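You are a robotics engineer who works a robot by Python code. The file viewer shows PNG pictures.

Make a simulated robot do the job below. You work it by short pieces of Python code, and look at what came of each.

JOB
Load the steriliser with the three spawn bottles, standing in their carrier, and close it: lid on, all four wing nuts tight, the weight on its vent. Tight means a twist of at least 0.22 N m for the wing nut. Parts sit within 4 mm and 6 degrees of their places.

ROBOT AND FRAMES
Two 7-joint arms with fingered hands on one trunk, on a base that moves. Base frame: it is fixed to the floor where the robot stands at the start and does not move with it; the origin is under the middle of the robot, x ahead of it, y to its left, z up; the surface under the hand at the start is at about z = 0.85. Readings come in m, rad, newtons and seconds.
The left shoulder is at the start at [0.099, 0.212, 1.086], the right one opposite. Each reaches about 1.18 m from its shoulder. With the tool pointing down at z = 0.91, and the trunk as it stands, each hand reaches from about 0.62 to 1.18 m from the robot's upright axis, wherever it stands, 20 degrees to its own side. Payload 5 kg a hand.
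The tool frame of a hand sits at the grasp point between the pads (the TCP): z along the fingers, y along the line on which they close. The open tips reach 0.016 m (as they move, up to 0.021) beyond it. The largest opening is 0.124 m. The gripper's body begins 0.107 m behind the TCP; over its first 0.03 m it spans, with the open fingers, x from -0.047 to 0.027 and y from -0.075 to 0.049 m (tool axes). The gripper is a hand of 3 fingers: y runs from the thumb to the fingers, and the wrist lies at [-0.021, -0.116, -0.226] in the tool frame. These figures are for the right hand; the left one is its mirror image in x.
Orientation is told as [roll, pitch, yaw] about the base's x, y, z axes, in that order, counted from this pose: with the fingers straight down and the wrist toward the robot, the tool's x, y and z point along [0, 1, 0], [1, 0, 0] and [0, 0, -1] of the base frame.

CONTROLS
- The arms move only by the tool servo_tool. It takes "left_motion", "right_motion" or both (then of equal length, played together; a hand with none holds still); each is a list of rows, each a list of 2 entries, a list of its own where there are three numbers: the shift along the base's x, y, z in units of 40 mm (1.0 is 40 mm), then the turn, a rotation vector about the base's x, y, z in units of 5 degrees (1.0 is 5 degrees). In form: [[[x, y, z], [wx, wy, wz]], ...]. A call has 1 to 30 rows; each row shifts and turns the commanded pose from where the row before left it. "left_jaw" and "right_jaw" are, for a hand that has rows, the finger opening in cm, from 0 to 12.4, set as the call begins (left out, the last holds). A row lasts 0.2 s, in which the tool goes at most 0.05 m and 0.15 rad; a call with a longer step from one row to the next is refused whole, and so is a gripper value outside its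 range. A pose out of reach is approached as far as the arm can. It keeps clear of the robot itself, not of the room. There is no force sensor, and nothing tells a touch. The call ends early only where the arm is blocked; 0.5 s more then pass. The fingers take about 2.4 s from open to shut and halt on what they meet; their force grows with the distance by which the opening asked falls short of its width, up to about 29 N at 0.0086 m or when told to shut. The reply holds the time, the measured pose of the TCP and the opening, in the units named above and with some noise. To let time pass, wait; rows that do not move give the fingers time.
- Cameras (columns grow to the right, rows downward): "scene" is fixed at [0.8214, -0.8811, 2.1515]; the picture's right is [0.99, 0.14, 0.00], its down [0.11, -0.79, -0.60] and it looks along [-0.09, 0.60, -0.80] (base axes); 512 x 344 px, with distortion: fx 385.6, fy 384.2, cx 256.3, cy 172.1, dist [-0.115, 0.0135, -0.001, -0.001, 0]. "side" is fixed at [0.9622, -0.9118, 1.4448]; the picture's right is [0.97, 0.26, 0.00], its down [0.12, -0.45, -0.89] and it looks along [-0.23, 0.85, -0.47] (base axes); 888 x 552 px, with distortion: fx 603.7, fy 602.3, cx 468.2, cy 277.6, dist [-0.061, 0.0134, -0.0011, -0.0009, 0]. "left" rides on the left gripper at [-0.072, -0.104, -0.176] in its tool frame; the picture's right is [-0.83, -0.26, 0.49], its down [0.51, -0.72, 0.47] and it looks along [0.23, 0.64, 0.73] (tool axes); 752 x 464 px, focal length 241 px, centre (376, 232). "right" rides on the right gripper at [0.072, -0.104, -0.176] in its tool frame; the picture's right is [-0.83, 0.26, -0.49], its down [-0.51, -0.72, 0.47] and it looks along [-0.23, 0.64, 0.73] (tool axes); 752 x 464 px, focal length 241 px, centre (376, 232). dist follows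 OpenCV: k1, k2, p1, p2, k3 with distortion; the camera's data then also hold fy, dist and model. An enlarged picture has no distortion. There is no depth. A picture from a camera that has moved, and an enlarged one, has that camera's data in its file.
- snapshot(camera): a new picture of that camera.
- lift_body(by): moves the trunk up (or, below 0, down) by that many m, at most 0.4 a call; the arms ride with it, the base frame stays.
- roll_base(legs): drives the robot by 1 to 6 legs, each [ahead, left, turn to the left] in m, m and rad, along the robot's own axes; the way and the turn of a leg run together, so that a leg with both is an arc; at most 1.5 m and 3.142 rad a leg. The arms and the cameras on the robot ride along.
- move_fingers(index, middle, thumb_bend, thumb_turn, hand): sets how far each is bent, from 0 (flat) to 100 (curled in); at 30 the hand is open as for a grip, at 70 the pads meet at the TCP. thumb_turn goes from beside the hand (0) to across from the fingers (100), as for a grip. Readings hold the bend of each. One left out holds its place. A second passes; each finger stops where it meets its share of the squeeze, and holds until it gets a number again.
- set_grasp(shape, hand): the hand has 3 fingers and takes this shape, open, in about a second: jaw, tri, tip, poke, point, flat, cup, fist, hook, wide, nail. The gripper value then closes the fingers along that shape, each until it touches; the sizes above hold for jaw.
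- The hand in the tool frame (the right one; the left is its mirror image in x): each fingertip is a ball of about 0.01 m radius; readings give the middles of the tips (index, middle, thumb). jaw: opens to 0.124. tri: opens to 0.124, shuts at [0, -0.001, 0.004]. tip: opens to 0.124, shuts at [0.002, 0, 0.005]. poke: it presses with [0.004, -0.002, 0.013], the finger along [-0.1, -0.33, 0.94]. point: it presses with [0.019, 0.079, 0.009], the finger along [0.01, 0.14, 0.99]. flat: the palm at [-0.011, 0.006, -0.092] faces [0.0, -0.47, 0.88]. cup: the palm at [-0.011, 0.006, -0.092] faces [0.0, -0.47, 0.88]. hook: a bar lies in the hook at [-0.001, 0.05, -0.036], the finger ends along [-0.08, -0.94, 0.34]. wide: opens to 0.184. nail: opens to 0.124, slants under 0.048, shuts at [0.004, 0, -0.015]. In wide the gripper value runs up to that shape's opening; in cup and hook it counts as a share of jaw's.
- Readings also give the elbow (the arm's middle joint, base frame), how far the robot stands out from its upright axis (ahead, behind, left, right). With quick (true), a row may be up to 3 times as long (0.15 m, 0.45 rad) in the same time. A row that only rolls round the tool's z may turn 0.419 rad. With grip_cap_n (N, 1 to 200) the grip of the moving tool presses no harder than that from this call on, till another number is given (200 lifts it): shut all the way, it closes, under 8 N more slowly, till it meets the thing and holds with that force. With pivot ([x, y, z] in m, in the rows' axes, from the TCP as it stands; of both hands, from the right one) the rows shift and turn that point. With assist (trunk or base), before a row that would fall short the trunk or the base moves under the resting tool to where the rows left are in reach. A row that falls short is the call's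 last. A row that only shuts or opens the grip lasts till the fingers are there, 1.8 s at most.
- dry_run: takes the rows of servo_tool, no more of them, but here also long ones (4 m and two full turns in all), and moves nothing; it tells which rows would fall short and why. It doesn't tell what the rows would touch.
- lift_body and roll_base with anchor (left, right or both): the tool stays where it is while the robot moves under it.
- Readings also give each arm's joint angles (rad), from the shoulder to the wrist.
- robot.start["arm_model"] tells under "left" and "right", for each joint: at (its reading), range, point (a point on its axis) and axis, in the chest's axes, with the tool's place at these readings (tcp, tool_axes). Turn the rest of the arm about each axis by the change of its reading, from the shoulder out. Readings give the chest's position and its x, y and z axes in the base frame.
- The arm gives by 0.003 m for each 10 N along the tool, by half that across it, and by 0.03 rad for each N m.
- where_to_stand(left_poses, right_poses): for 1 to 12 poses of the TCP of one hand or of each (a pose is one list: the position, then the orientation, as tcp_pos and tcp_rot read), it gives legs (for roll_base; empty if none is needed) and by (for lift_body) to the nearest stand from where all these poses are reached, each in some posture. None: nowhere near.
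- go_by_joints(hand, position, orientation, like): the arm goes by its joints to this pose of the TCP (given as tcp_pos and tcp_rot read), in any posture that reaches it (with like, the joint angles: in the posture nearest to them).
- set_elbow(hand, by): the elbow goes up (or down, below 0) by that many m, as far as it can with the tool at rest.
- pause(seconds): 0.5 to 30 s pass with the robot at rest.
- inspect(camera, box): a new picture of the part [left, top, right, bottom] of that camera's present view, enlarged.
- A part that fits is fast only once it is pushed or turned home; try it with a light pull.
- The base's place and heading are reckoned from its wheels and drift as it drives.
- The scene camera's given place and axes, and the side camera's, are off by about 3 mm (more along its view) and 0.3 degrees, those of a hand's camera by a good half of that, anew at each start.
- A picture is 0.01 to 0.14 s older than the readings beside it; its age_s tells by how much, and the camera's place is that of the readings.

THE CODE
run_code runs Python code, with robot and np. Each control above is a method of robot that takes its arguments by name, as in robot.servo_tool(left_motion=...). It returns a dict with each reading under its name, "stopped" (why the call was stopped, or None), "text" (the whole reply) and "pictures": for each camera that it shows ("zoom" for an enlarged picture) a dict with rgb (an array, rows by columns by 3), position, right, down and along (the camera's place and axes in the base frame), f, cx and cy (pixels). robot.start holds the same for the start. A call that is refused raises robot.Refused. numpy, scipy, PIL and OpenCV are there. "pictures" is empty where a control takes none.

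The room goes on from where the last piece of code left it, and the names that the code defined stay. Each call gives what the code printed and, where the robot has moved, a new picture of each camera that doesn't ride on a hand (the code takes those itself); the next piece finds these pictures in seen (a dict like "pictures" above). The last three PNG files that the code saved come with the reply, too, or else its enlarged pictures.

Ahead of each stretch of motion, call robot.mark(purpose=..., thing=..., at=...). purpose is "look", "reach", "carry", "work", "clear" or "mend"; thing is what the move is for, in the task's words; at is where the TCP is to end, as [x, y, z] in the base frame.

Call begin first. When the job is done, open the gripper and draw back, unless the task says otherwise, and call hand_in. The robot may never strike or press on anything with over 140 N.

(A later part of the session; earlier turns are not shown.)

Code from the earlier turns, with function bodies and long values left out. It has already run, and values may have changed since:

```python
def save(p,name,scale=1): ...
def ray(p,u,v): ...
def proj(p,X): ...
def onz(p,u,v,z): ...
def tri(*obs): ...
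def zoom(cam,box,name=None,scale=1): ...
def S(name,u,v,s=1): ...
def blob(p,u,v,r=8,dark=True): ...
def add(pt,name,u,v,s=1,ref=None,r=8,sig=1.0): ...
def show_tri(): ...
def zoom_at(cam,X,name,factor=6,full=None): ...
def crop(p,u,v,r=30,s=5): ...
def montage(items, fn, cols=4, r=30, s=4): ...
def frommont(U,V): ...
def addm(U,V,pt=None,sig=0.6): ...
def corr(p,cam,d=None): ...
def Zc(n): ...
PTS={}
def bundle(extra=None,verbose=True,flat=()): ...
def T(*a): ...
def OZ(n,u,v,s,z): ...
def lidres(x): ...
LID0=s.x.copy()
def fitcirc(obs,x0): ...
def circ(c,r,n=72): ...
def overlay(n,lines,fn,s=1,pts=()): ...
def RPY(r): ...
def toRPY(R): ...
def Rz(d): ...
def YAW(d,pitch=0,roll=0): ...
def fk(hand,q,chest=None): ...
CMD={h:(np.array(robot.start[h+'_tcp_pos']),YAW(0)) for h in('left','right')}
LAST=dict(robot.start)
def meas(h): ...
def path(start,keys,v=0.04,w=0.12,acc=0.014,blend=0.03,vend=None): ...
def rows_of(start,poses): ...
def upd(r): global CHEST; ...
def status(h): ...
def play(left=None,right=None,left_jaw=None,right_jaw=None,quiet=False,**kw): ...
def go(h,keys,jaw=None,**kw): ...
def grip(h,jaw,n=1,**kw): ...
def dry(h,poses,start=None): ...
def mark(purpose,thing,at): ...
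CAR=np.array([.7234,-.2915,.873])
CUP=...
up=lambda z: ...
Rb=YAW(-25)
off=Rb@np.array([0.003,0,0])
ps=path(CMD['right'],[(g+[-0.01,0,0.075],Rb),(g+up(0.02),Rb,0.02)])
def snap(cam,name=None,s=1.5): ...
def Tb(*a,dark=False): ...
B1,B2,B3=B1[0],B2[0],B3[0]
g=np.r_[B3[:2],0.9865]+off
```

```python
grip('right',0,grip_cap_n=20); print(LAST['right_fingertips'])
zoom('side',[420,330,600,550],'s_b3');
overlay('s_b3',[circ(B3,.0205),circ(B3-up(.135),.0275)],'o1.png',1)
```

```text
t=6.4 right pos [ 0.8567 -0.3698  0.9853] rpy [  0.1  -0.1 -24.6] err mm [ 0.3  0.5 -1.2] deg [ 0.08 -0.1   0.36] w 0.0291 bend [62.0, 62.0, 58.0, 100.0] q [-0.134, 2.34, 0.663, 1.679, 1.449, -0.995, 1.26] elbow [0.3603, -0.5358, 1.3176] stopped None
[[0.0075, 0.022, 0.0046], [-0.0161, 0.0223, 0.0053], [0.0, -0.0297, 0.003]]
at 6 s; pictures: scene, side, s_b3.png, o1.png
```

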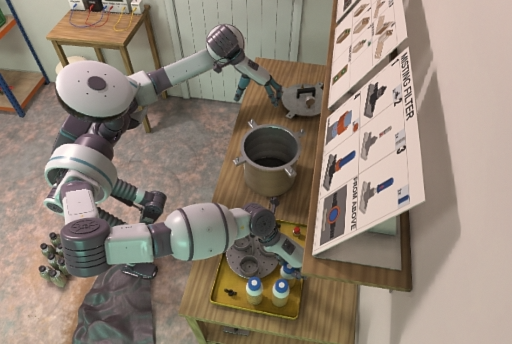

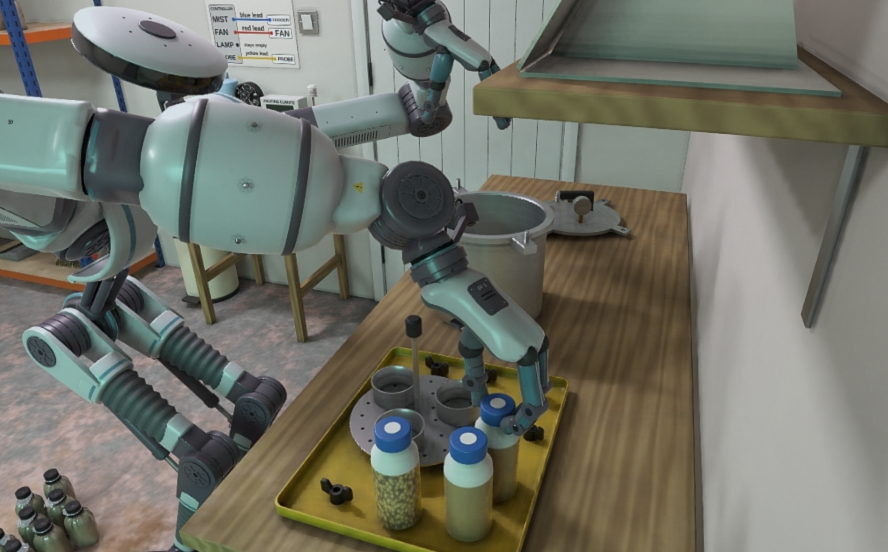

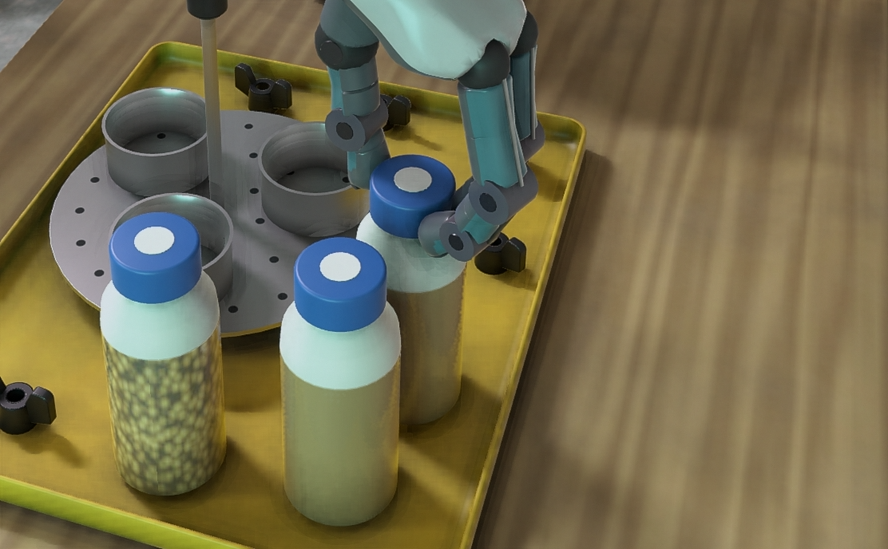

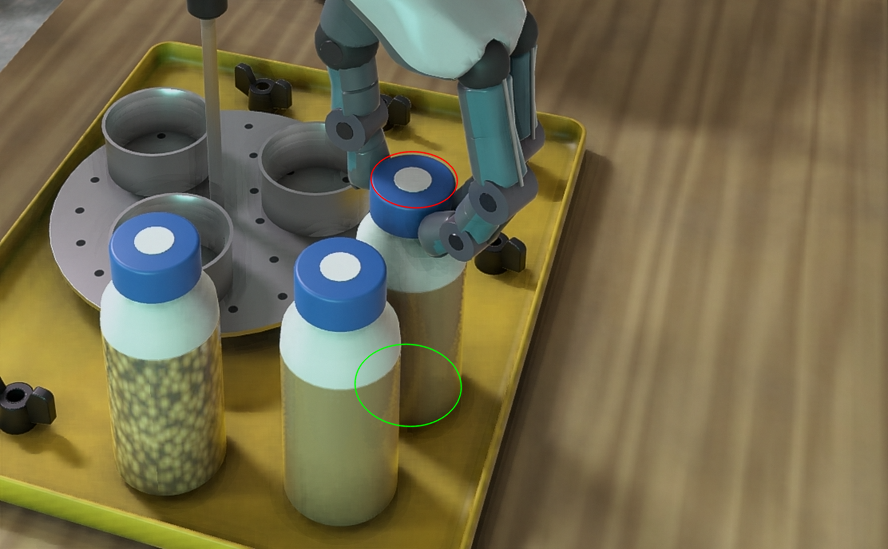

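```python
hold=CMD['right'][0]-np.r_[B3[:2]+[-0.0006,-0.0002],0.8548]   # TCP minus bottle foot
tgt=CUP['B']+hold
mark('carry','spawn bottle',tgt)
p0=CMD['right'][0]
go('right',[(p0+up(0.072),None,0.025,0.025),(tgt+up(0.052),None,0.03,0.012),(tgt+up(0.04),None,0.012)])
foot=CMD['right'][0]-hold
zoom('side',[400,320,530,450],'s_b3'); zoom('scene',[235,215,300,280],'c_b3')
ln=[circ(foot,.0275),circ(foot+up(.135),.0205),circ(CUP['B']+up(.031),.0328)]
overlay('s_b3',ln,'o1.png',1);overlay('c_b3',ln,'o2.png',2)
```

```text
t=8.8 right pos [ 0.7775 -0.2651  1.0438] rpy [  0.1   0.  -24.9] err mm [-0.6 -0.5 -0.9] deg [ 0.05 -0.02  0.13] w 0.0283 bend [61.0, 62.0, 58.0, 100.0] q [-0.03, 2.37, 0.771, 1.902, 1.47, -1.178, 1.45] elbow [0.3371, -0.527, 1.3575] stopped None
at 9 s; pictures: scene, side, c_b3.png, o1.png, o2.png
```

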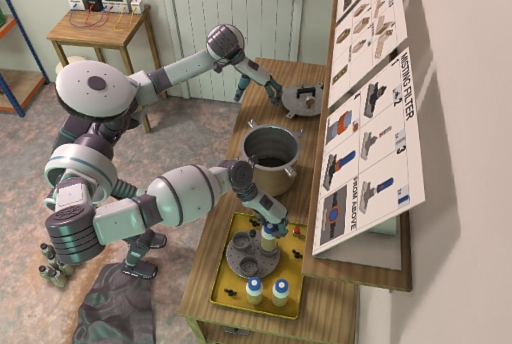

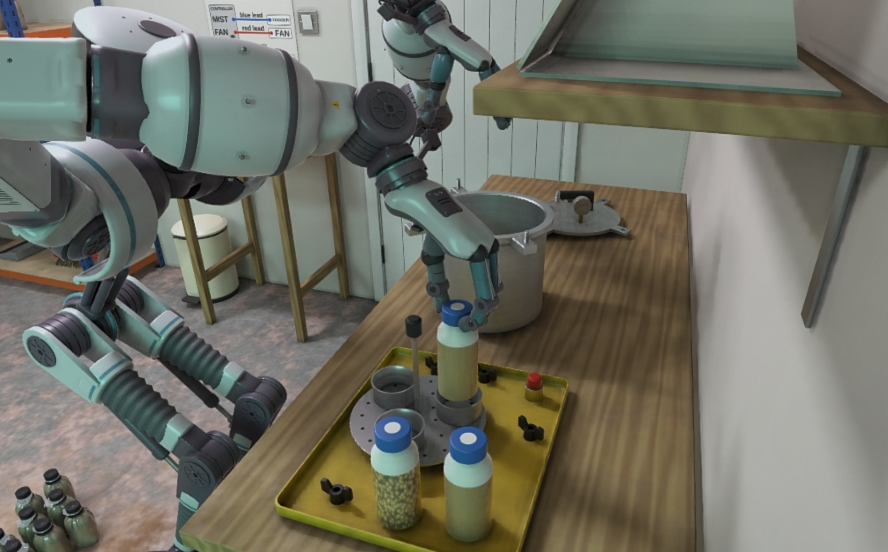

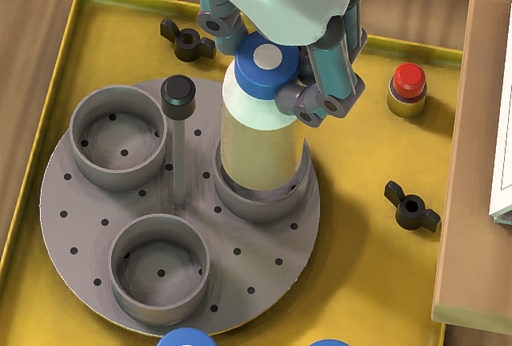

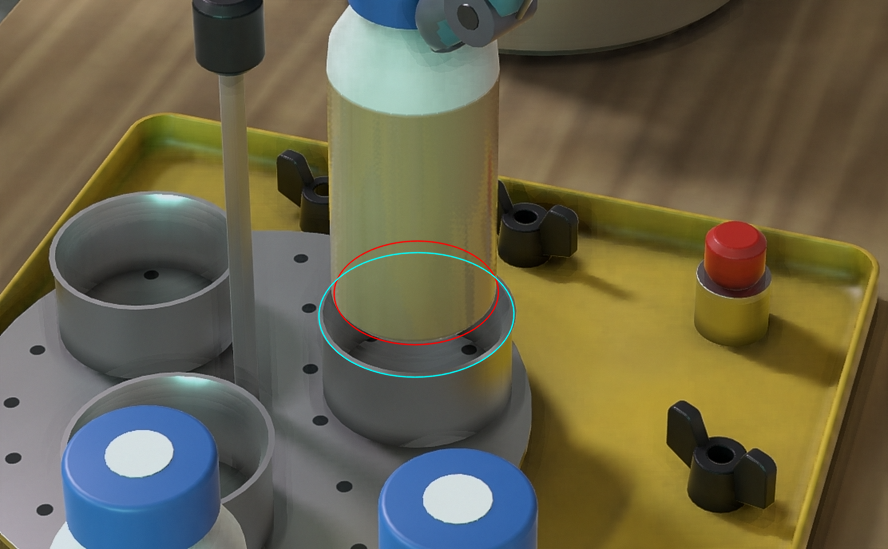

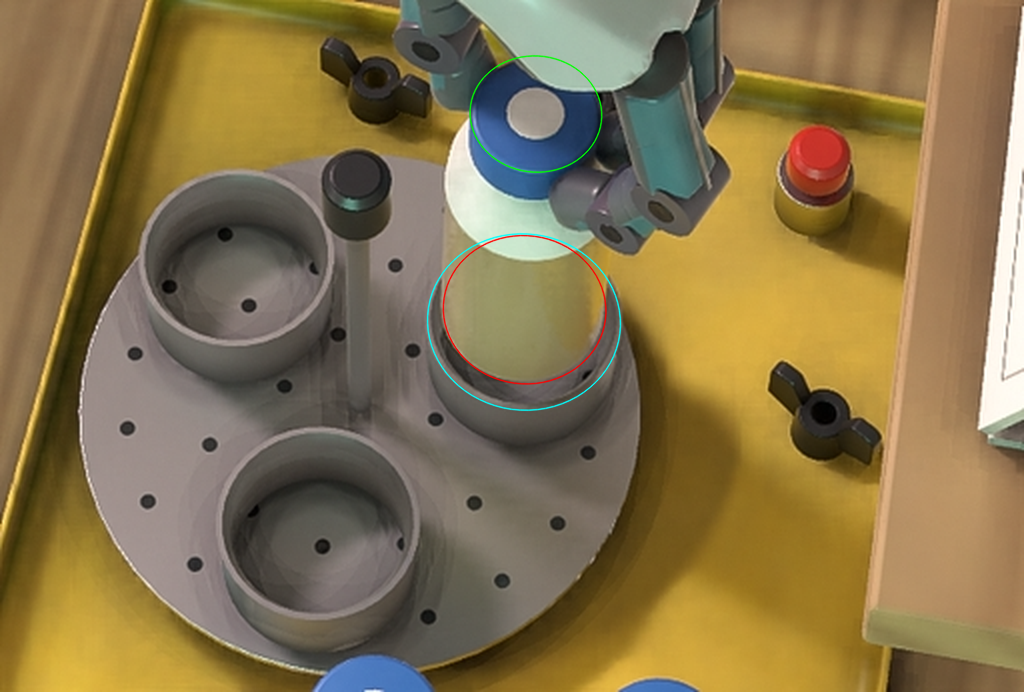

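```python
R1=YAW(50); g1=np.r_[B1[:2],0.9865]+R1@np.array([0.003,0,0])
dry('right',[(tgt,Rb),(tgt+up(.065),Rb),(g1+up(.05),R1),(g1,R1),(g1+up(.07),R1),(np.array([.665,-.33,1.055]),R1),(CUP['A']+up(.13),R1)])
go('right',[(tgt+up(0.006),None,0.016),(tgt-up(0.0005),None,0.005)])
mark('clear','spawn bottle',tgt+up(0.06))
grip('right',6.2)
mark('reach','spawn bottle',g1)
go('right',[(tgt+up(0.068),Rb,0.03,0.025),(g1+up(0.06),R1,0.04,0.025),(g1+up(0.022),R1,0.02)])
zoom('side',[330,330,520,550],'s_b3')
overlay('s_b3',[circ(B1,.0205),circ(B2,.0205),circ(CUP['B']+up(.135),.0205)],'o1.png',1)
```

```text
every row is in reach
right fingertips at the last pose, as now bent (base frame): [[0.684, -0.235, 0.997], [0.702, -0.251, 0.997], [0.658, -0.281, 0.998]]
t=10.1 right pos [ 0.7778 -0.2649  1.0067] rpy [  0.1  -0.1 -24.6] err mm [-0.3 -0.3  2.5] deg [ 0.06 -0.15  0.36] w 0.0284 bend [61.0, 62.0, 58.0, 100.0] q [-0.079, 2.361, 0.757, 1.932, 1.4, -1.15, 1.508] elbow [0.3507, -0.5302, 1.3415] stopped None
t=11.7 right pos [ 0.7774 -0.2649  1.003 ] rpy [  0.1  -0.1 -24.6] err mm [-0.7 -0.3 -1.2] deg [ 0.08 -0.1   0.36] w 0.0612 bend [50.0, 50.0, 50.0, 100.0] q [-0.082, 2.361, 0.757, 1.934, 1.4, -1.148, 1.51] elbow [0.3518, -0.5308, 1.3388] stopped None
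t=15.5 right pos [ 0.7487 -0.4444  1.0073] rpy [ 0.1 -0.1 49.7] err mm [-0.1 -1.7 -1.2] deg [ 0.16  0.01 -0.27] w 0.0616 bend [50.0, 50.0, 50.0, 100.0] q [-0.225, 1.93, 0.953, 1.595, 2.175, -1.086, -0.635] elbow [0.26, -0.6493, 1.1985] stopped None
at 15 s; pictures: scene, side, s_b3.png, o1.png
```

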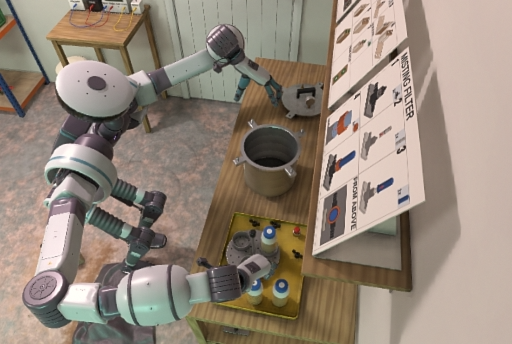

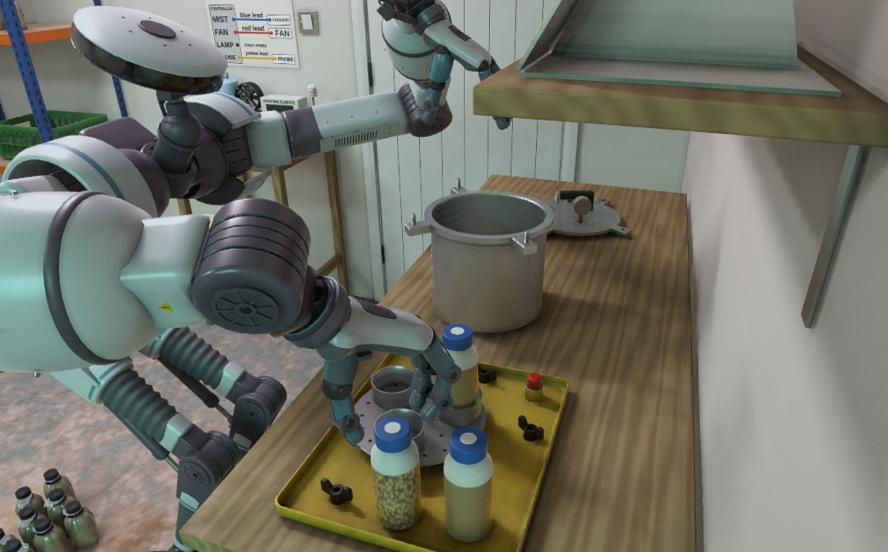

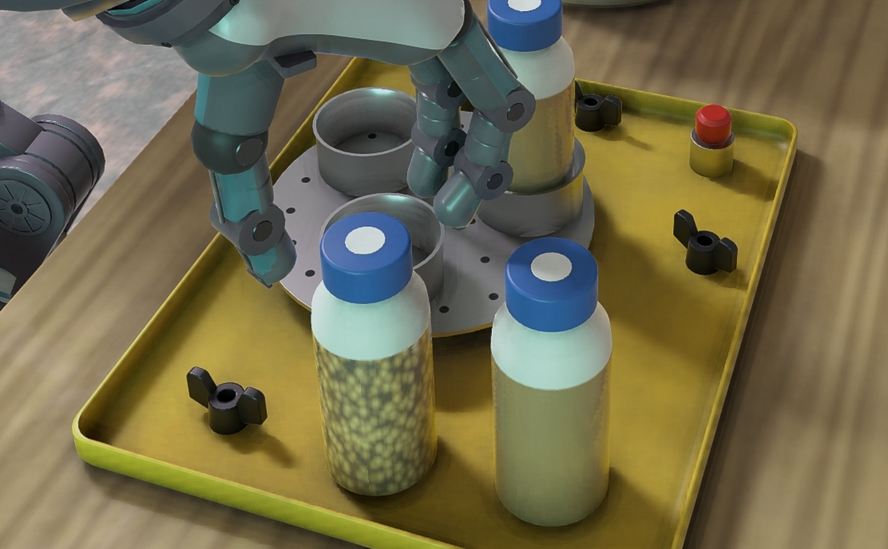

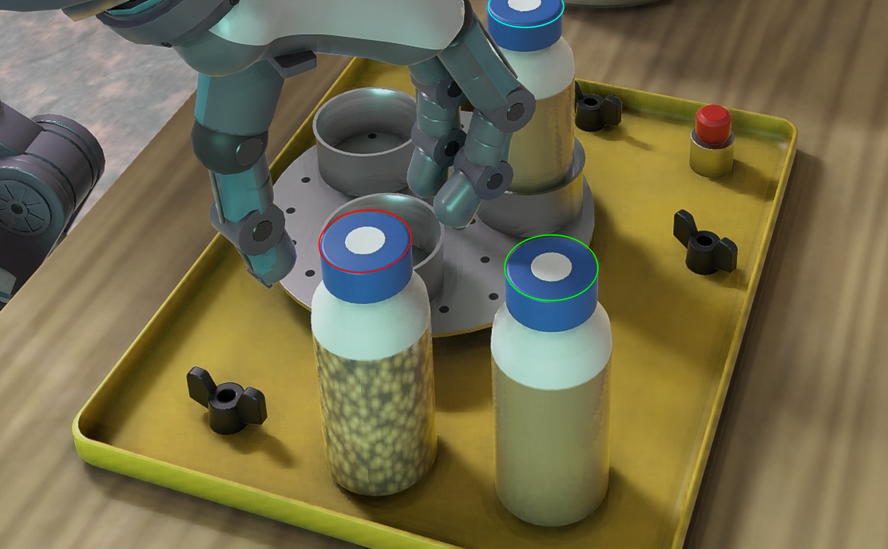

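```python
mark('reach','spawn bottle',g1)
go('right',[(g1+[0,0.0012,0],R1,0.012)])
grip('right',0,grip_cap_n=20)
hold=CMD['right'][0]-np.r_[B1[:2],0.8517]
tgt=CUP['A']+hold
mark('carry','spawn bottle',tgt)
p0=CMD['right'][0]
go('right',[(p0+up(0.074),None,0.025,0.025),(np.r_[.671,-.32,p0[2]+.074],None,0.035,0.03),(tgt+up(0.052),None,0.025,0.012),(tgt+up(0.04),None,0.012)])
foot=CMD['right'][0]-hold
zoom('side',[335,310,465,440],'s_b3'); zoom('scene',[215,210,280,275],'c_b3')
ln=[circ(foot,.0275),circ(foot+up(.138),.0205),circ(CUP['A']+up(.031),.0328)]
overlay('s_b3',ln,'o1.png',1);overlay('c_b3',ln,'o2.png',2)
```

```text
t=16.4 right pos [ 0.7493 -0.442   0.9863] rpy [ 0.1 -0.2 49.7] err mm [ 0.5 -0.5 -0.2] deg [ 0.25 -0.06 -0.27] w 0.0616 bend [50.0, 50.0, 50.0, 100.0] q [-0.246, 1.922, 0.941, 1.609, 2.166, -1.052, -0.644] elbow [0.2588, -0.6515, 1.1929] stopped None
t=18.1 right pos [ 0.7493 -0.4416  0.9863] rpy [ 0.1 -0.2 49.7] err mm [ 0.5 -0.1 -0.2] deg [ 0.25 -0.06 -0.27] w 0.0303 bend [61.0, 61.0, 58.0, 100.0] q [-0.246, 1.922, 0.941, 1.609, 2.166, -1.051, -0.644] elbow [0.2588, -0.6515, 1.1929] stopped None
t=21.1 right pos [ 0.6729 -0.2551  1.0471] rpy [ 0.1 -0.1 50.2] err mm [-1.  -0.5 -0.7] deg [0.08 0.01 0.19] w 0.0287 bend [61.0, 62.0, 58.0, 100.0] q [-0.113, 2.009, 0.977, 1.972, 2.032, -0.969, -0.159] elbow [0.27, -0.6309, 1.2437] stopped None
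at 21 s; pictures: scene, side, c_b3.png, o1.png, o2.png
```

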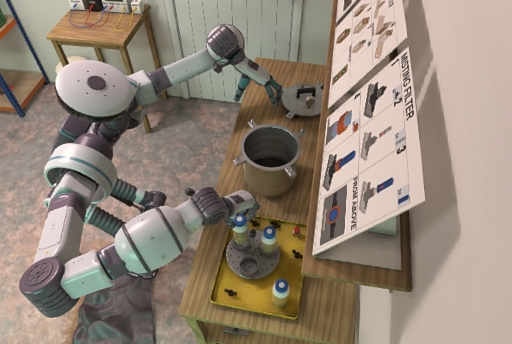

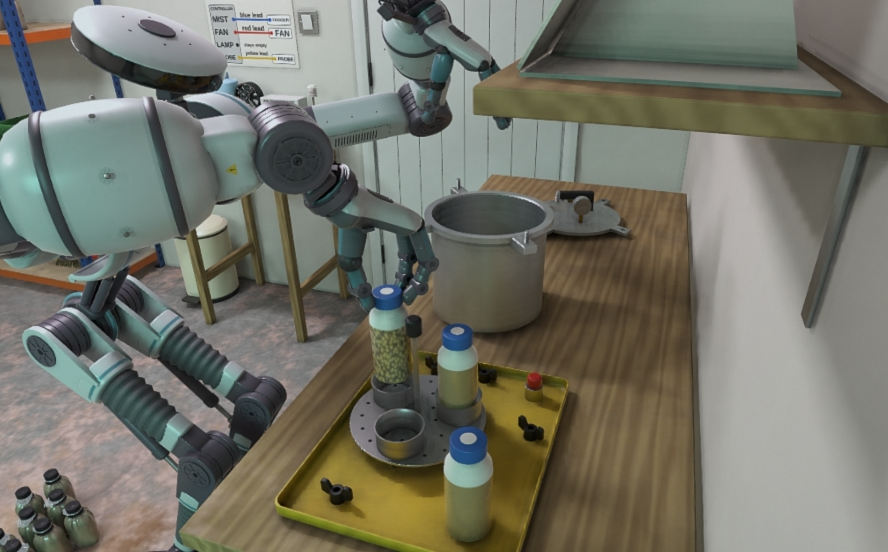

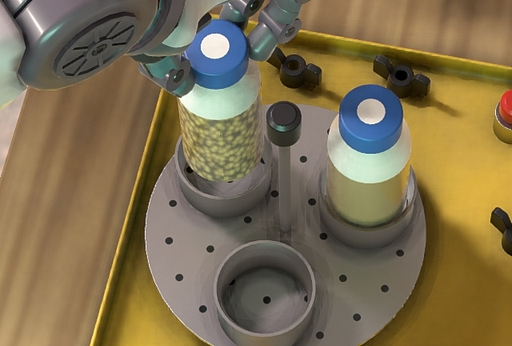

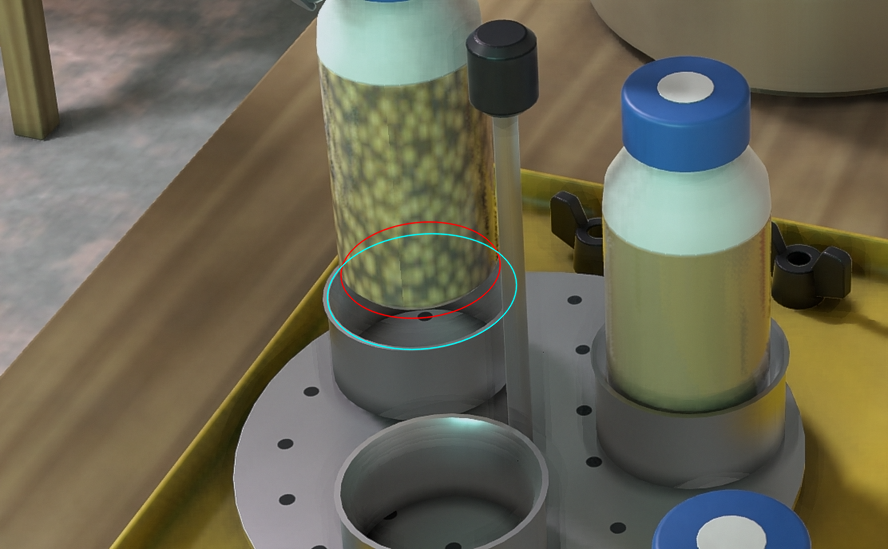

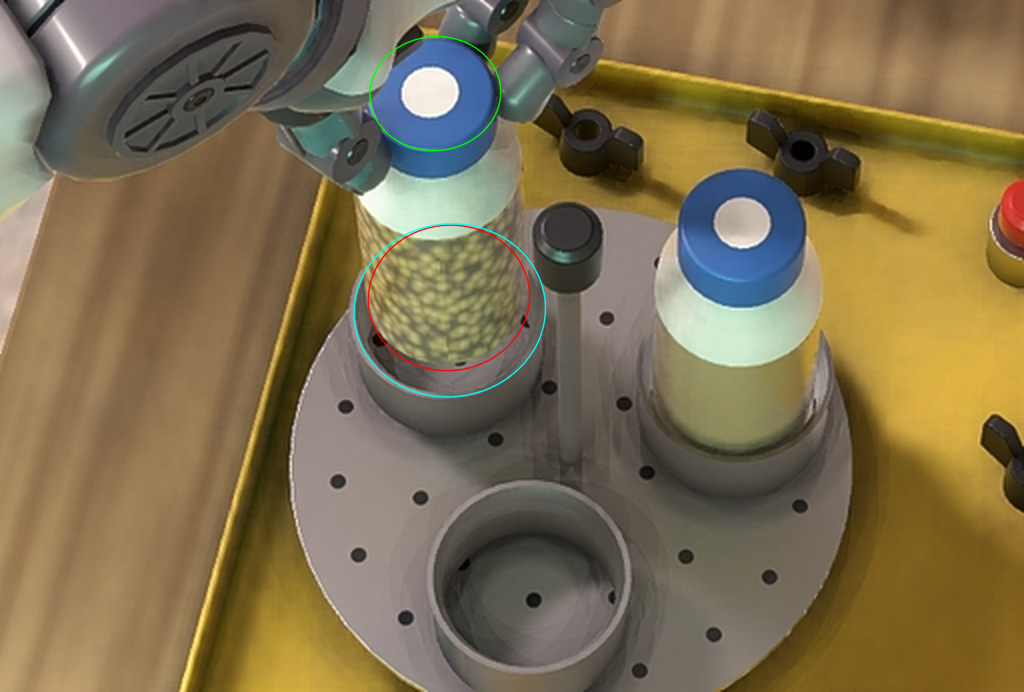

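```python
tgt=tgt+[0.0008,-0.0005,0]
R2=YAW(24); g2=np.r_[B2[:2],0.9865]+R2@np.array([0.003,0,0])
go('right',[(tgt+up(0.006),None,0.016),(tgt,None,0.005)])
mark('clear','spawn bottle',tgt+up(0.06))
grip('right',6.2)
mark('reach','spawn bottle',g2)
go('right',[(tgt+up(0.075),R1,0.03,0.025),(np.r_[g2[:2]+[-0.02,0.022],1.075],R2,0.04,0.03),(g2+up(0.04),R2,0.03,0.015),(g2+up(0.022),R2,0.02)])
zoom('side',[330,290,540,550],'s_b3')
overlay('s_b3',[circ(B2,.0205),circ(CUP['B']+up(.138),.0205),circ(CUP['A']+up(.138),.0205),circ(CUP['C']+up(.031),.0328)],'o1.png',1)
```

```text
t=22.4 right pos [ 0.6747 -0.2561  1.0079] rpy [ 0.1 -0.1 50.2] err mm [-0.  -1.   0.1] deg [0.08 0.01 0.19] w 0.0287 bend [61.0, 62.0, 58.0, 100.0] q [-0.15, 1.995, 0.941, 2.002, 1.983, -0.906, -0.157] elbow [0.2724, -0.6322, 1.2329] stopped None
t=24.0 right pos [ 0.6745 -0.2562  1.008 ] rpy [ 0.1 -0.1 50.2] err mm [-0.2 -1.1  0.2] deg [0.08 0.01 0.19] w 0.0609 bend [50.0, 50.0, 50.0, 100.0] q [-0.15, 1.995, 0.941, 2.002, 1.983, -0.906, -0.157] elbow [0.2724, -0.6322, 1.2329] stopped None
t=27.0 right pos [ 0.8337 -0.4373  1.0073] rpy [-0.2 -0.1 24.3] err mm [-1.6 -0.7 -1.2] deg [-0.19 -0.15  0.29] w 0.0615 bend [50.0, 50.0, 50.0, 100.0] q [-0.241, 2.075, 0.887, 1.518, 1.955, -0.897, -0.113] elbow [0.3081, -0.615, 1.2314] stopped None
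at 27 s; pictures: scene, side, s_b3.png, o1.png
```

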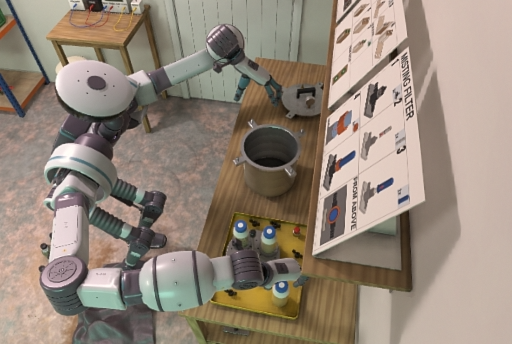

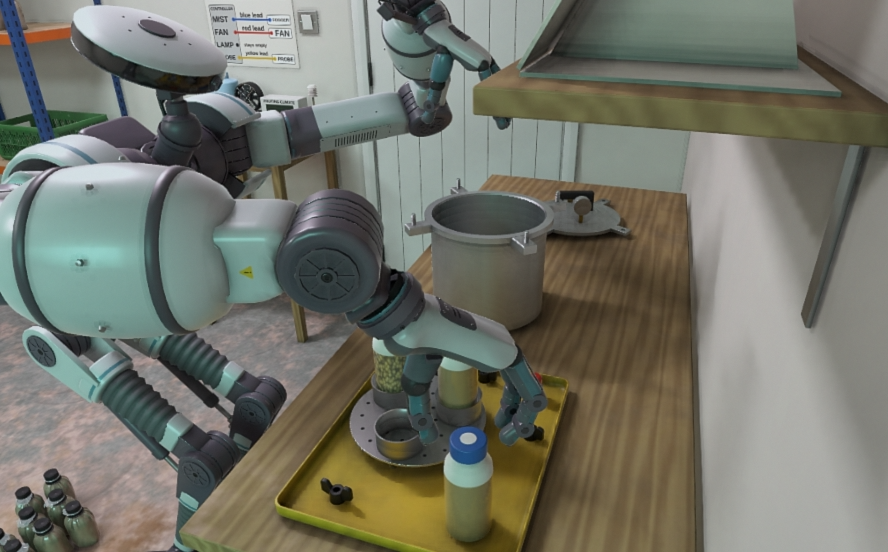

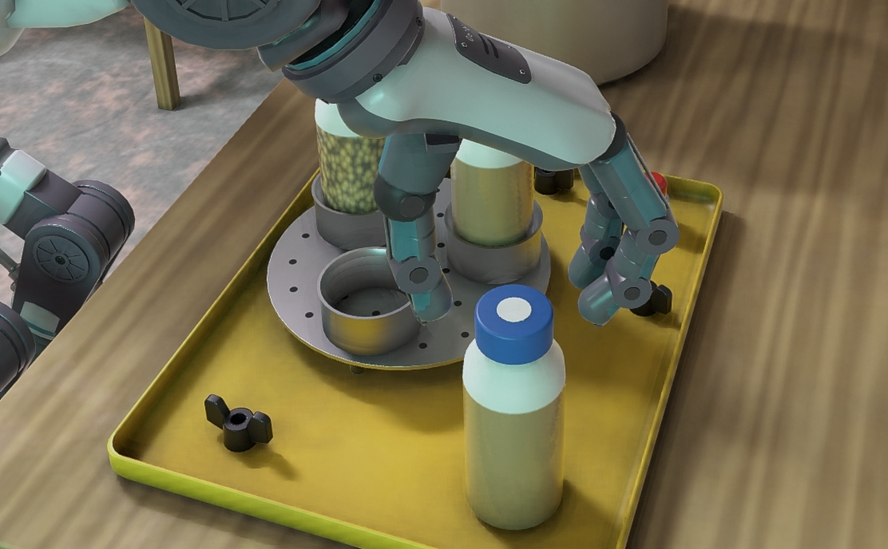

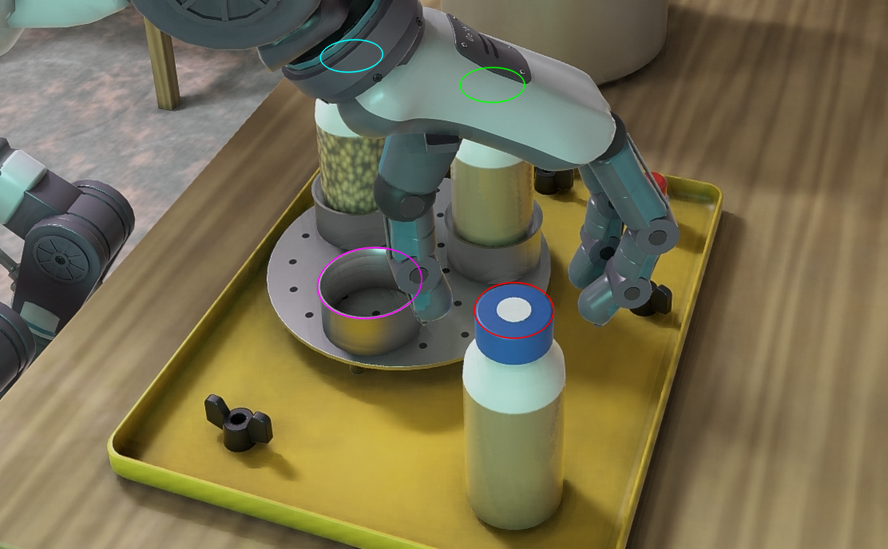

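```python
mark('reach','spawn bottle',g2)
go('right',[(g2+[0.001,0.0006,0],R2,0.012)])
grip('right',0,grip_cap_n=20)
hold=CMD['right'][0]-np.r_[B2[:2],0.8517]
tgt=CUP['C']+hold
mark('carry','spawn bottle',tgt)
p0=CMD['right'][0]
go('right',[(p0+up(0.074),None,0.025,0.025),(tgt+up(0.052),None,0.03,0.012),(tgt+up(0.04),None,0.012)])
foot=CMD['right'][0]-hold
zoom('side',[335,350,465,480],'s_b3'); zoom('scene',[215,225,280,290],'c_b3')
ln=[circ(foot,.0275),circ(foot+up(.138),.0205),circ(CUP['C']+up(.031),.0328)]
overlay('s_b3',ln,'o1.png',1);overlay('c_b3',ln,'o2.png',2)
```

```text
t=28.0 right pos [ 0.836  -0.4381  0.9853] rpy [-0.2 -0.1 24.3] err mm [-0.3 -2.1 -1.2] deg [-0.19 -0.15  0.29] w 0.0615 bend [50.0, 50.0, 50.0, 100.0] q [-0.264, 2.072, 0.876, 1.529, 1.944, -0.862, -0.112] elbow [0.307, -0.6212, 1.2275] stopped None
t=29.7 right pos [ 0.8361 -0.4381  0.9857] rpy [-0.2 -0.1 24.3] err mm [-0.2 -2.1 -0.8] deg [-0.19 -0.15  0.29] w 0.0298 bend [60.0, 61.0, 59.0, 100.0] q [-0.264, 2.072, 0.876, 1.529, 1.944, -0.862, -0.112] elbow [0.307, -0.6212, 1.2275] stopped None
t=32.4 right pos [ 0.716  -0.3475  1.0466] rpy [-0.1 -0.1 24.3] err mm [-1.5 -1.6 -1.2] deg [-0.08 -0.1   0.29] w 0.0283 bend [60.0, 61.0, 59.0, 100.0] q [-0.009, 1.963, 0.846, 1.916, 1.775, -0.986, 0.241] elbow [0.2405, -0.6432, 1.2406] stopped None
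at 32 s; pictures: scene, side, c_b3.png, o1.png, o2.png
```

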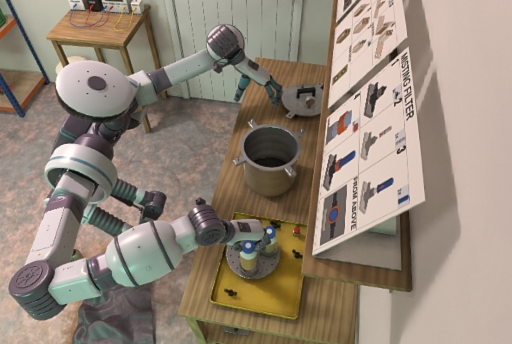

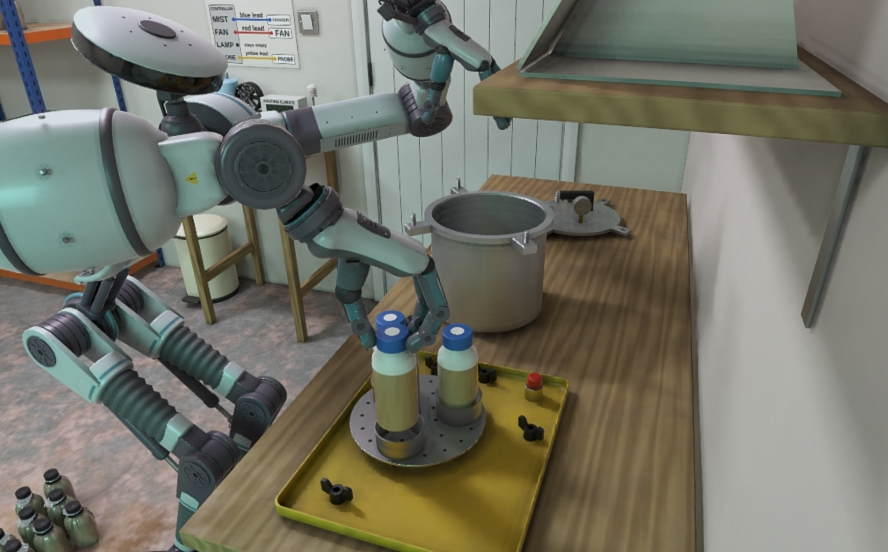

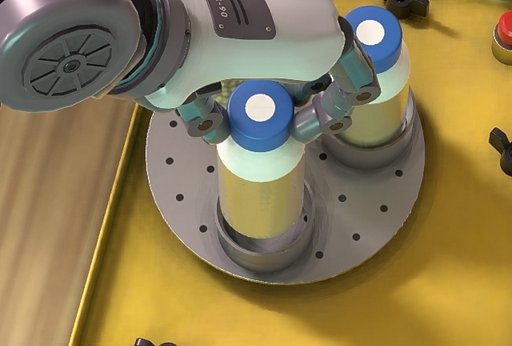

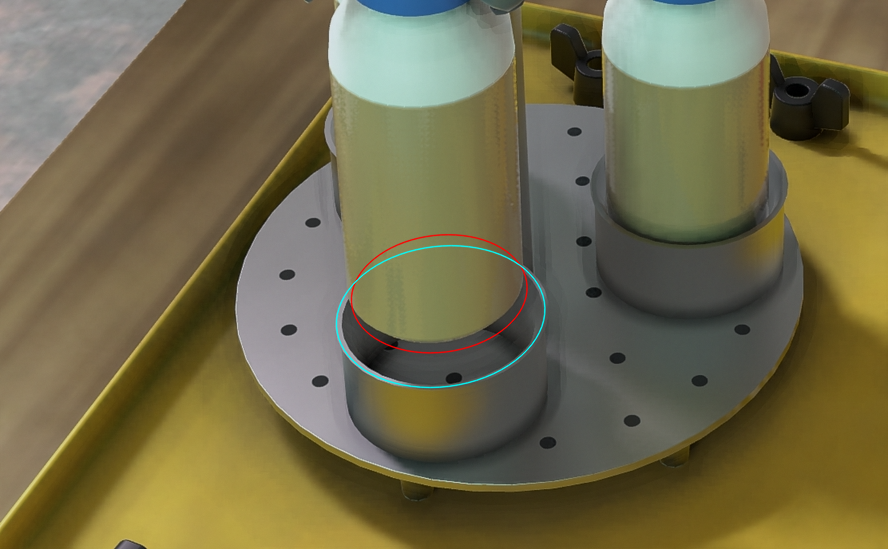

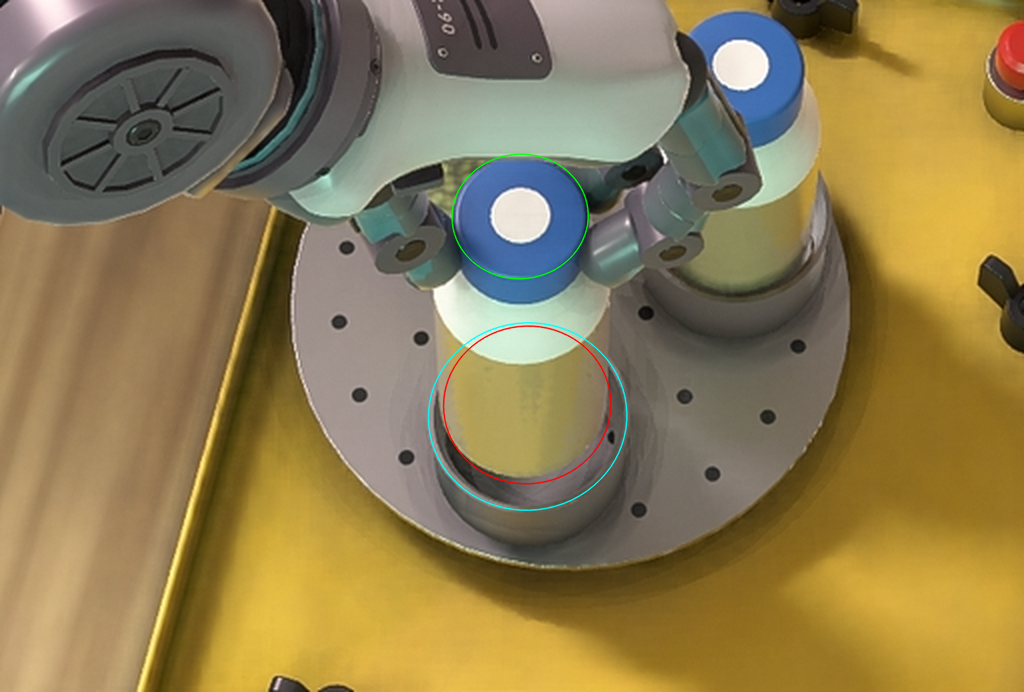

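```python
tgt=tgt+[0.0006,0,0]
go('right',[(tgt+up(0.006),None,0.016),(tgt,None,0.005)])
mark('clear','spawn bottle',tgt+up(0.05))
grip('right',5.6)
KN=np.array([.7234,-.2912,1.0365]); gk=np.r_[KN[:2],1.0295]+R2@np.array([0.0035,0,0])+[0.001,0.001,0]
mark('reach','carrier',gk)
go('right',[(tgt+up(0.062),R2,0.025,0.02),(gk+up(0.036),R2,0.025,0.012),(gk+up(0.026),R2,0.012)])
def box3(c,R,h):
    s=np.array([[-1,-1,-1],[1,-1,-1],[1,1,-1],[-1,1,-1],[-1,-1,-1],[-1,-1,1],[1,-1,1],[1,-1,-1],[1,-1,1],[1,1,1],[1,1,-1],[1,1,1],[-1,1,1],[-1,1,-1],[-1,1,1],[-1,-1,1]])
    return np.array(c)+(s*np.array(h))@R.T
def lidlines(c,yaw):
    # yaw: direction of the gauge
    R=Rz(yaw); c=np.array(c)
    ln=[circ(c,.1163),box3(c+up(.052),R,[.009,.045,.009])]
    ln+=[circ(c+R@Rz(45+90*i)@[.1423,0,0],.0055,24) for i in range(4)]
    ln+=[np.array([c+R@[-.07,0,0],c+R@[-.07,0,.035]]), c+R@[.075,0,.052]+(circ([0,0,0],.022)[:,[2,0,1]])@R.T]
    return ln
zoom('side',[530,170,650,245],'s_lid'); zoom('scene',[270,78,330,122],'c_lid')
ln=lidlines(LID0[:3],np.degrees(LID0[3])-135)
overlay('s_lid',ln,'o1.png',1.3);overlay('c_lid',ln,'o2.png',2)
zoom('side',[340,260,500,480],'s_b3')
overlay('s_b3',[circ(CUP[k]+up(.138),.0205) for k in 'ABC']+[circ(KN-up(.002),.011),circ(CAR,.0963)],'o3.png',1.3)
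```

```text
t=33.7 right pos [ 0.7182 -0.3471  1.0059] rpy [-0.1 -0.1 24.3] err mm [ 0.1 -1.2 -1.9] deg [-0.08 -0.1   0.29] w 0.0286 bend [60.0, 62.0, 59.0, 100.0] q [-0.042, 1.95, 0.812, 1.946, 1.723, -0.925, 0.26] elbow [0.2431, -0.6469, 1.2279] stopped None
t=35.1 right pos [ 0.7182 -0.347   1.0061] rpy [-0.2 -0.1 24.3] err mm [ 0.1 -1.1 -1.7] deg [-0.19 -0.15  0.29] w 0.0552 bend [52.0, 52.0, 53.0, 100.0] q [-0.042, 1.95, 0.81, 1.946, 1.723, -0.925, 0.26] elbow [0.24, -0.6469, 1.2261] stopped None
t=37.0 right pos [ 0.7228 -0.2881  1.0556] rpy [-0.2  0.  24.3] err mm [-0.2 -1.1  0.1] deg [-0.21 -0.09  0.29] w 0.0557 bend [52.0, 52.0, 53.0, 100.0] q [-0.017, 2.07, 0.857, 1.941, 1.768, -0.942, 0.361] elbow [0.2693, -0.6178, 1.2718] stopped None
at 37 s; pictures: scene, side, o2.png, s_b3.png, o3.png
```

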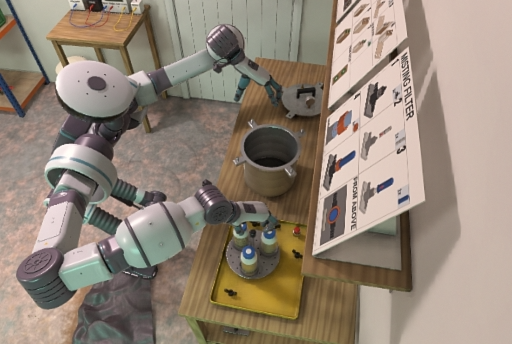

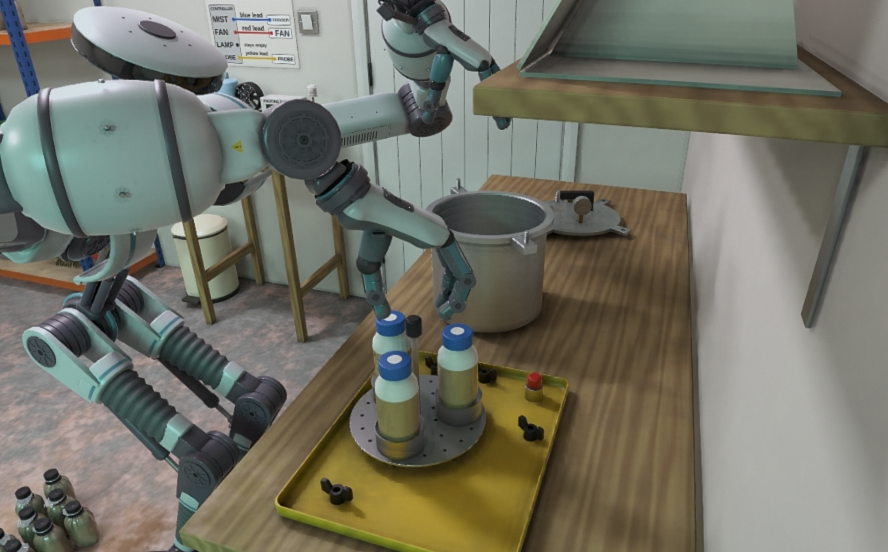

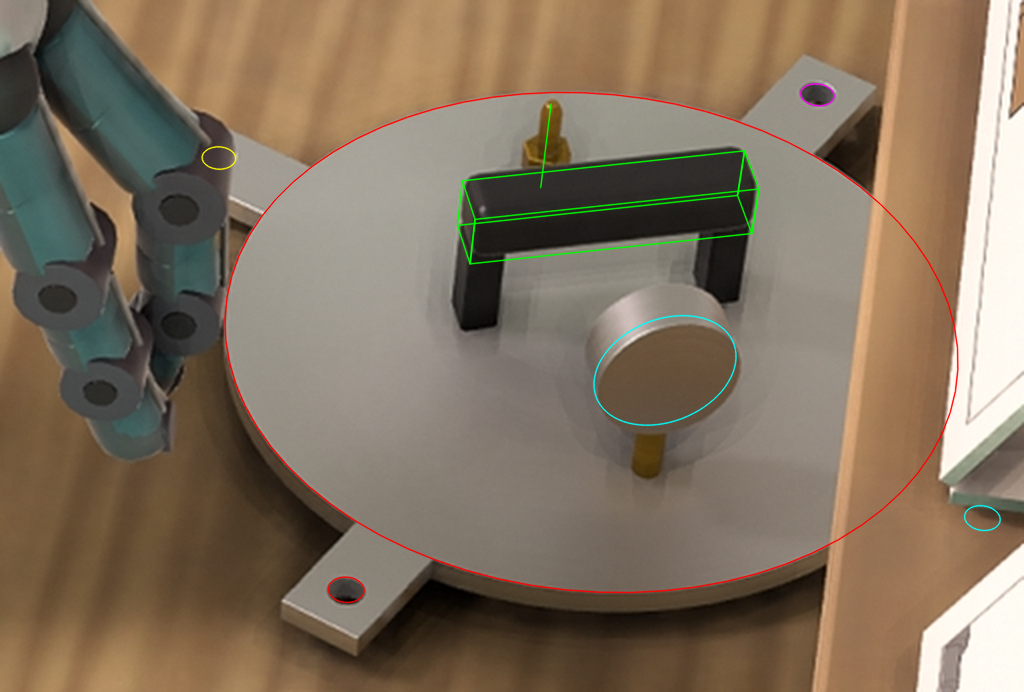

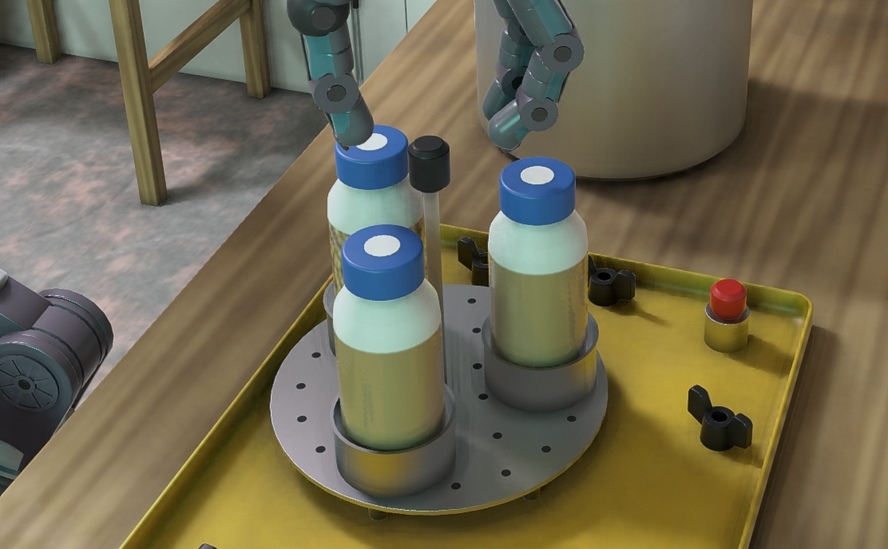

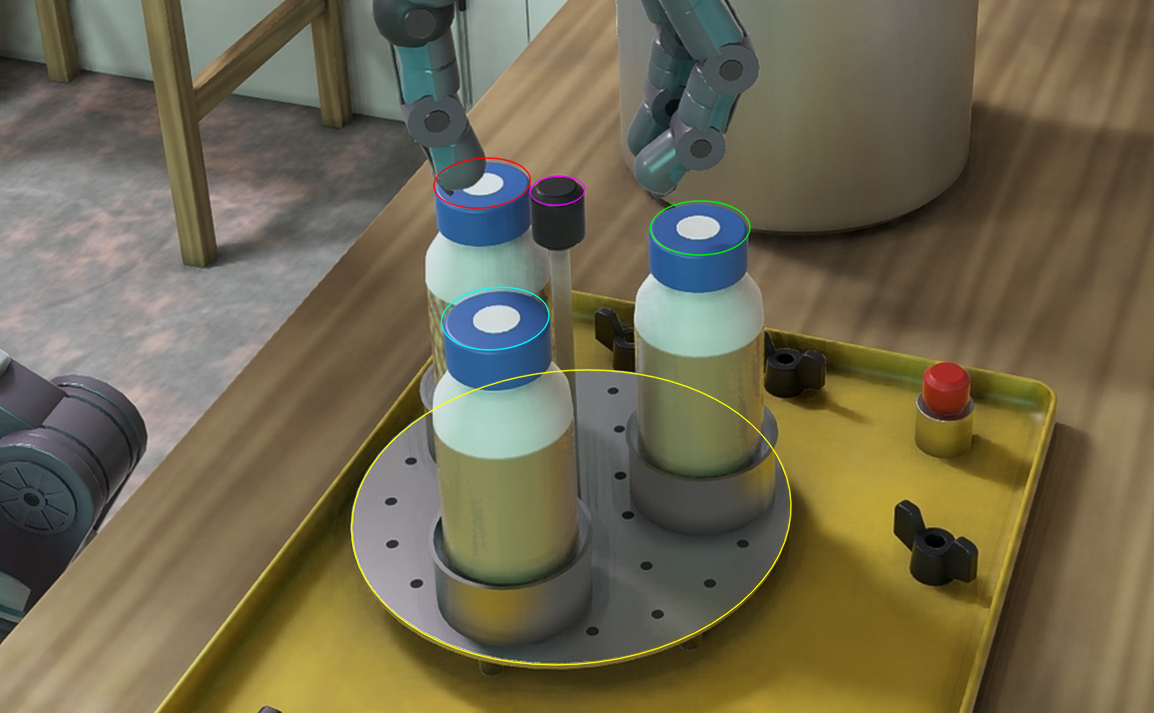

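```python
LYAW=np.degrees(LID0[3])-135; RL=YAW(LYAW); print(LYAW)
gl=np.r_[LID0[:2],0.9205]+RL@np.array([-0.002,0,0])
pl=path(CMD['left'],[(gl+[-0.03,-0.03,0.11],RL,0.045,0.05),(gl+up(0.04),RL,0.025)])
print(len(pl)); dry('left',pl)
POT=np.array([.7368,.0772,1.043])
dry('left',[(gl+up(.04),RL),(gl,RL),(gl+up(.1),RL),(np.array([.74,.36,1.16]),YAW(-45)),(np.r_[POT[:2],1.16],YAW(-6.6)),(np.r_[POT[:2],1.105],YAW(-6.6))])
dry('right',[(gk,R2),(gk+up(.12),R2),(gk+up(.24),R2),(np.r_[POT[:2],1.27],R2),(np.r_[POT[:2],1.03],R2)])
```

```text
-72.74427310348828
16
every row is in reach
left fingertips at the last pose, as now bent (base frame): [[0.864, 0.49, 0.955], [0.888, 0.498, 0.954], [0.83, 0.63, 0.957]]
every row is in reach
left fingertips at the last pose, as now bent (base frame): [[0.806, 0.06, 1.1], [0.809, 0.085, 1.099], [0.665, 0.085, 1.102]]
right hand would fall short: row 4, 5 (row 4: joint 2 at its end (1 is at the shoulder); short by 0.094 m and 0.0 rad; another posture of the arm reaches the last pose; with assist the robot looks for a place from which the rows are in reach)
right fingertips at the last pose, as now bent (base frame): [[0.767, 0.1, 1.025], [0.777, 0.078, 1.025], [0.701, 0.06, 1.026]]
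at 37 s; pictures: scene, side
```

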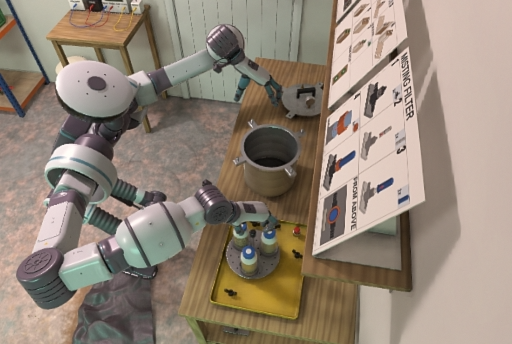

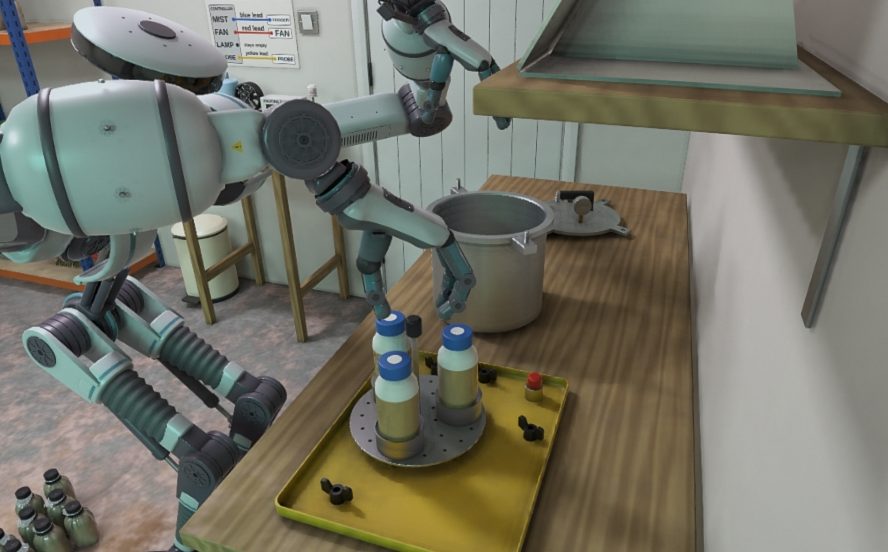

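```python
for y in (40,55,70,85):
    print(y); d=robot.dry_run(right_motion=rows_of(CMD['right'],[(gk,R2),(gk+up(.12),R2),(gk+[0,.06,.235],YAW((24+y)/2)),(np.r_[POT[:2]+[0,-.15],1.265],YAW(y)),(np.r_[POT[:2],1.265],YAW(y)),(np.r_[POT[:2],1.15],YAW(y)),(np.r_[POT[:2],1.03],YAW(y))])); print(d['text'].split('\n')[0])
print(robot.where_to_stand(right_poses=[[list(np.r_[POT[:2],1.27]),[0,0,.42]],[list(np.r_[POT[:2],1.03]),[0,0,.42]]])['text'])
```

```text
40
right hand would fall short: row 5, 6, 7 (row 5: joint 2 at its end (1 is at the shoulder); short by 0.081 m and 0.0 rad; another posture of the arm reaches the last pose; with assist the robot looks for a place from which the rows are in reach)
55
right hand would fall short: row 5, 6, 7 (row 5: joint 2 at its end (1 is at the shoulder); short by 0.083 m and 0.0 rad; another posture of the arm reaches the last pose; with assist the robot looks for a place from which the rows are in reach)
70
right hand would fall short: row 5, 6, 7 (row 5: joint 2 at its end (1 is at the shoulder); short by 0.096 m and 0.0 rad; another posture of the arm reaches the last pose; with assist the robot looks for a place from which the rows are in reach)
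85
right hand would fall short: row 5, 6, 7 (row 5: joint 2 at its end (1 is at the shoulder); short by 0.124 m and 0.0 rad; another posture of the arm reaches the last pose; with assist the robot looks for a place from which the rows are in reach)
Traceback (most recent call last):
  File "code28", line 4, in <module>
    print(robot.where_to_stand(right_poses=[[list(np.r_[POT[:2],1.27]),[0,0,.42]],[list(np.r_[POT[:2],1.03]),[0,0,.42]]])['text'])
          ~~~~~~~~~~~~~~~~~~~~^^^^^^^^^^^^^^^^^^^^^^^^^^^^^^^^^^^^^^^^^^^^^^^^^^^^^^^^^^^^^^^^^^^^^^^^^^^^^^^^^^^^^^^^^^^
Refused: a pose must be a list of 6 entries
at 37 s; pictures: scene, side
```

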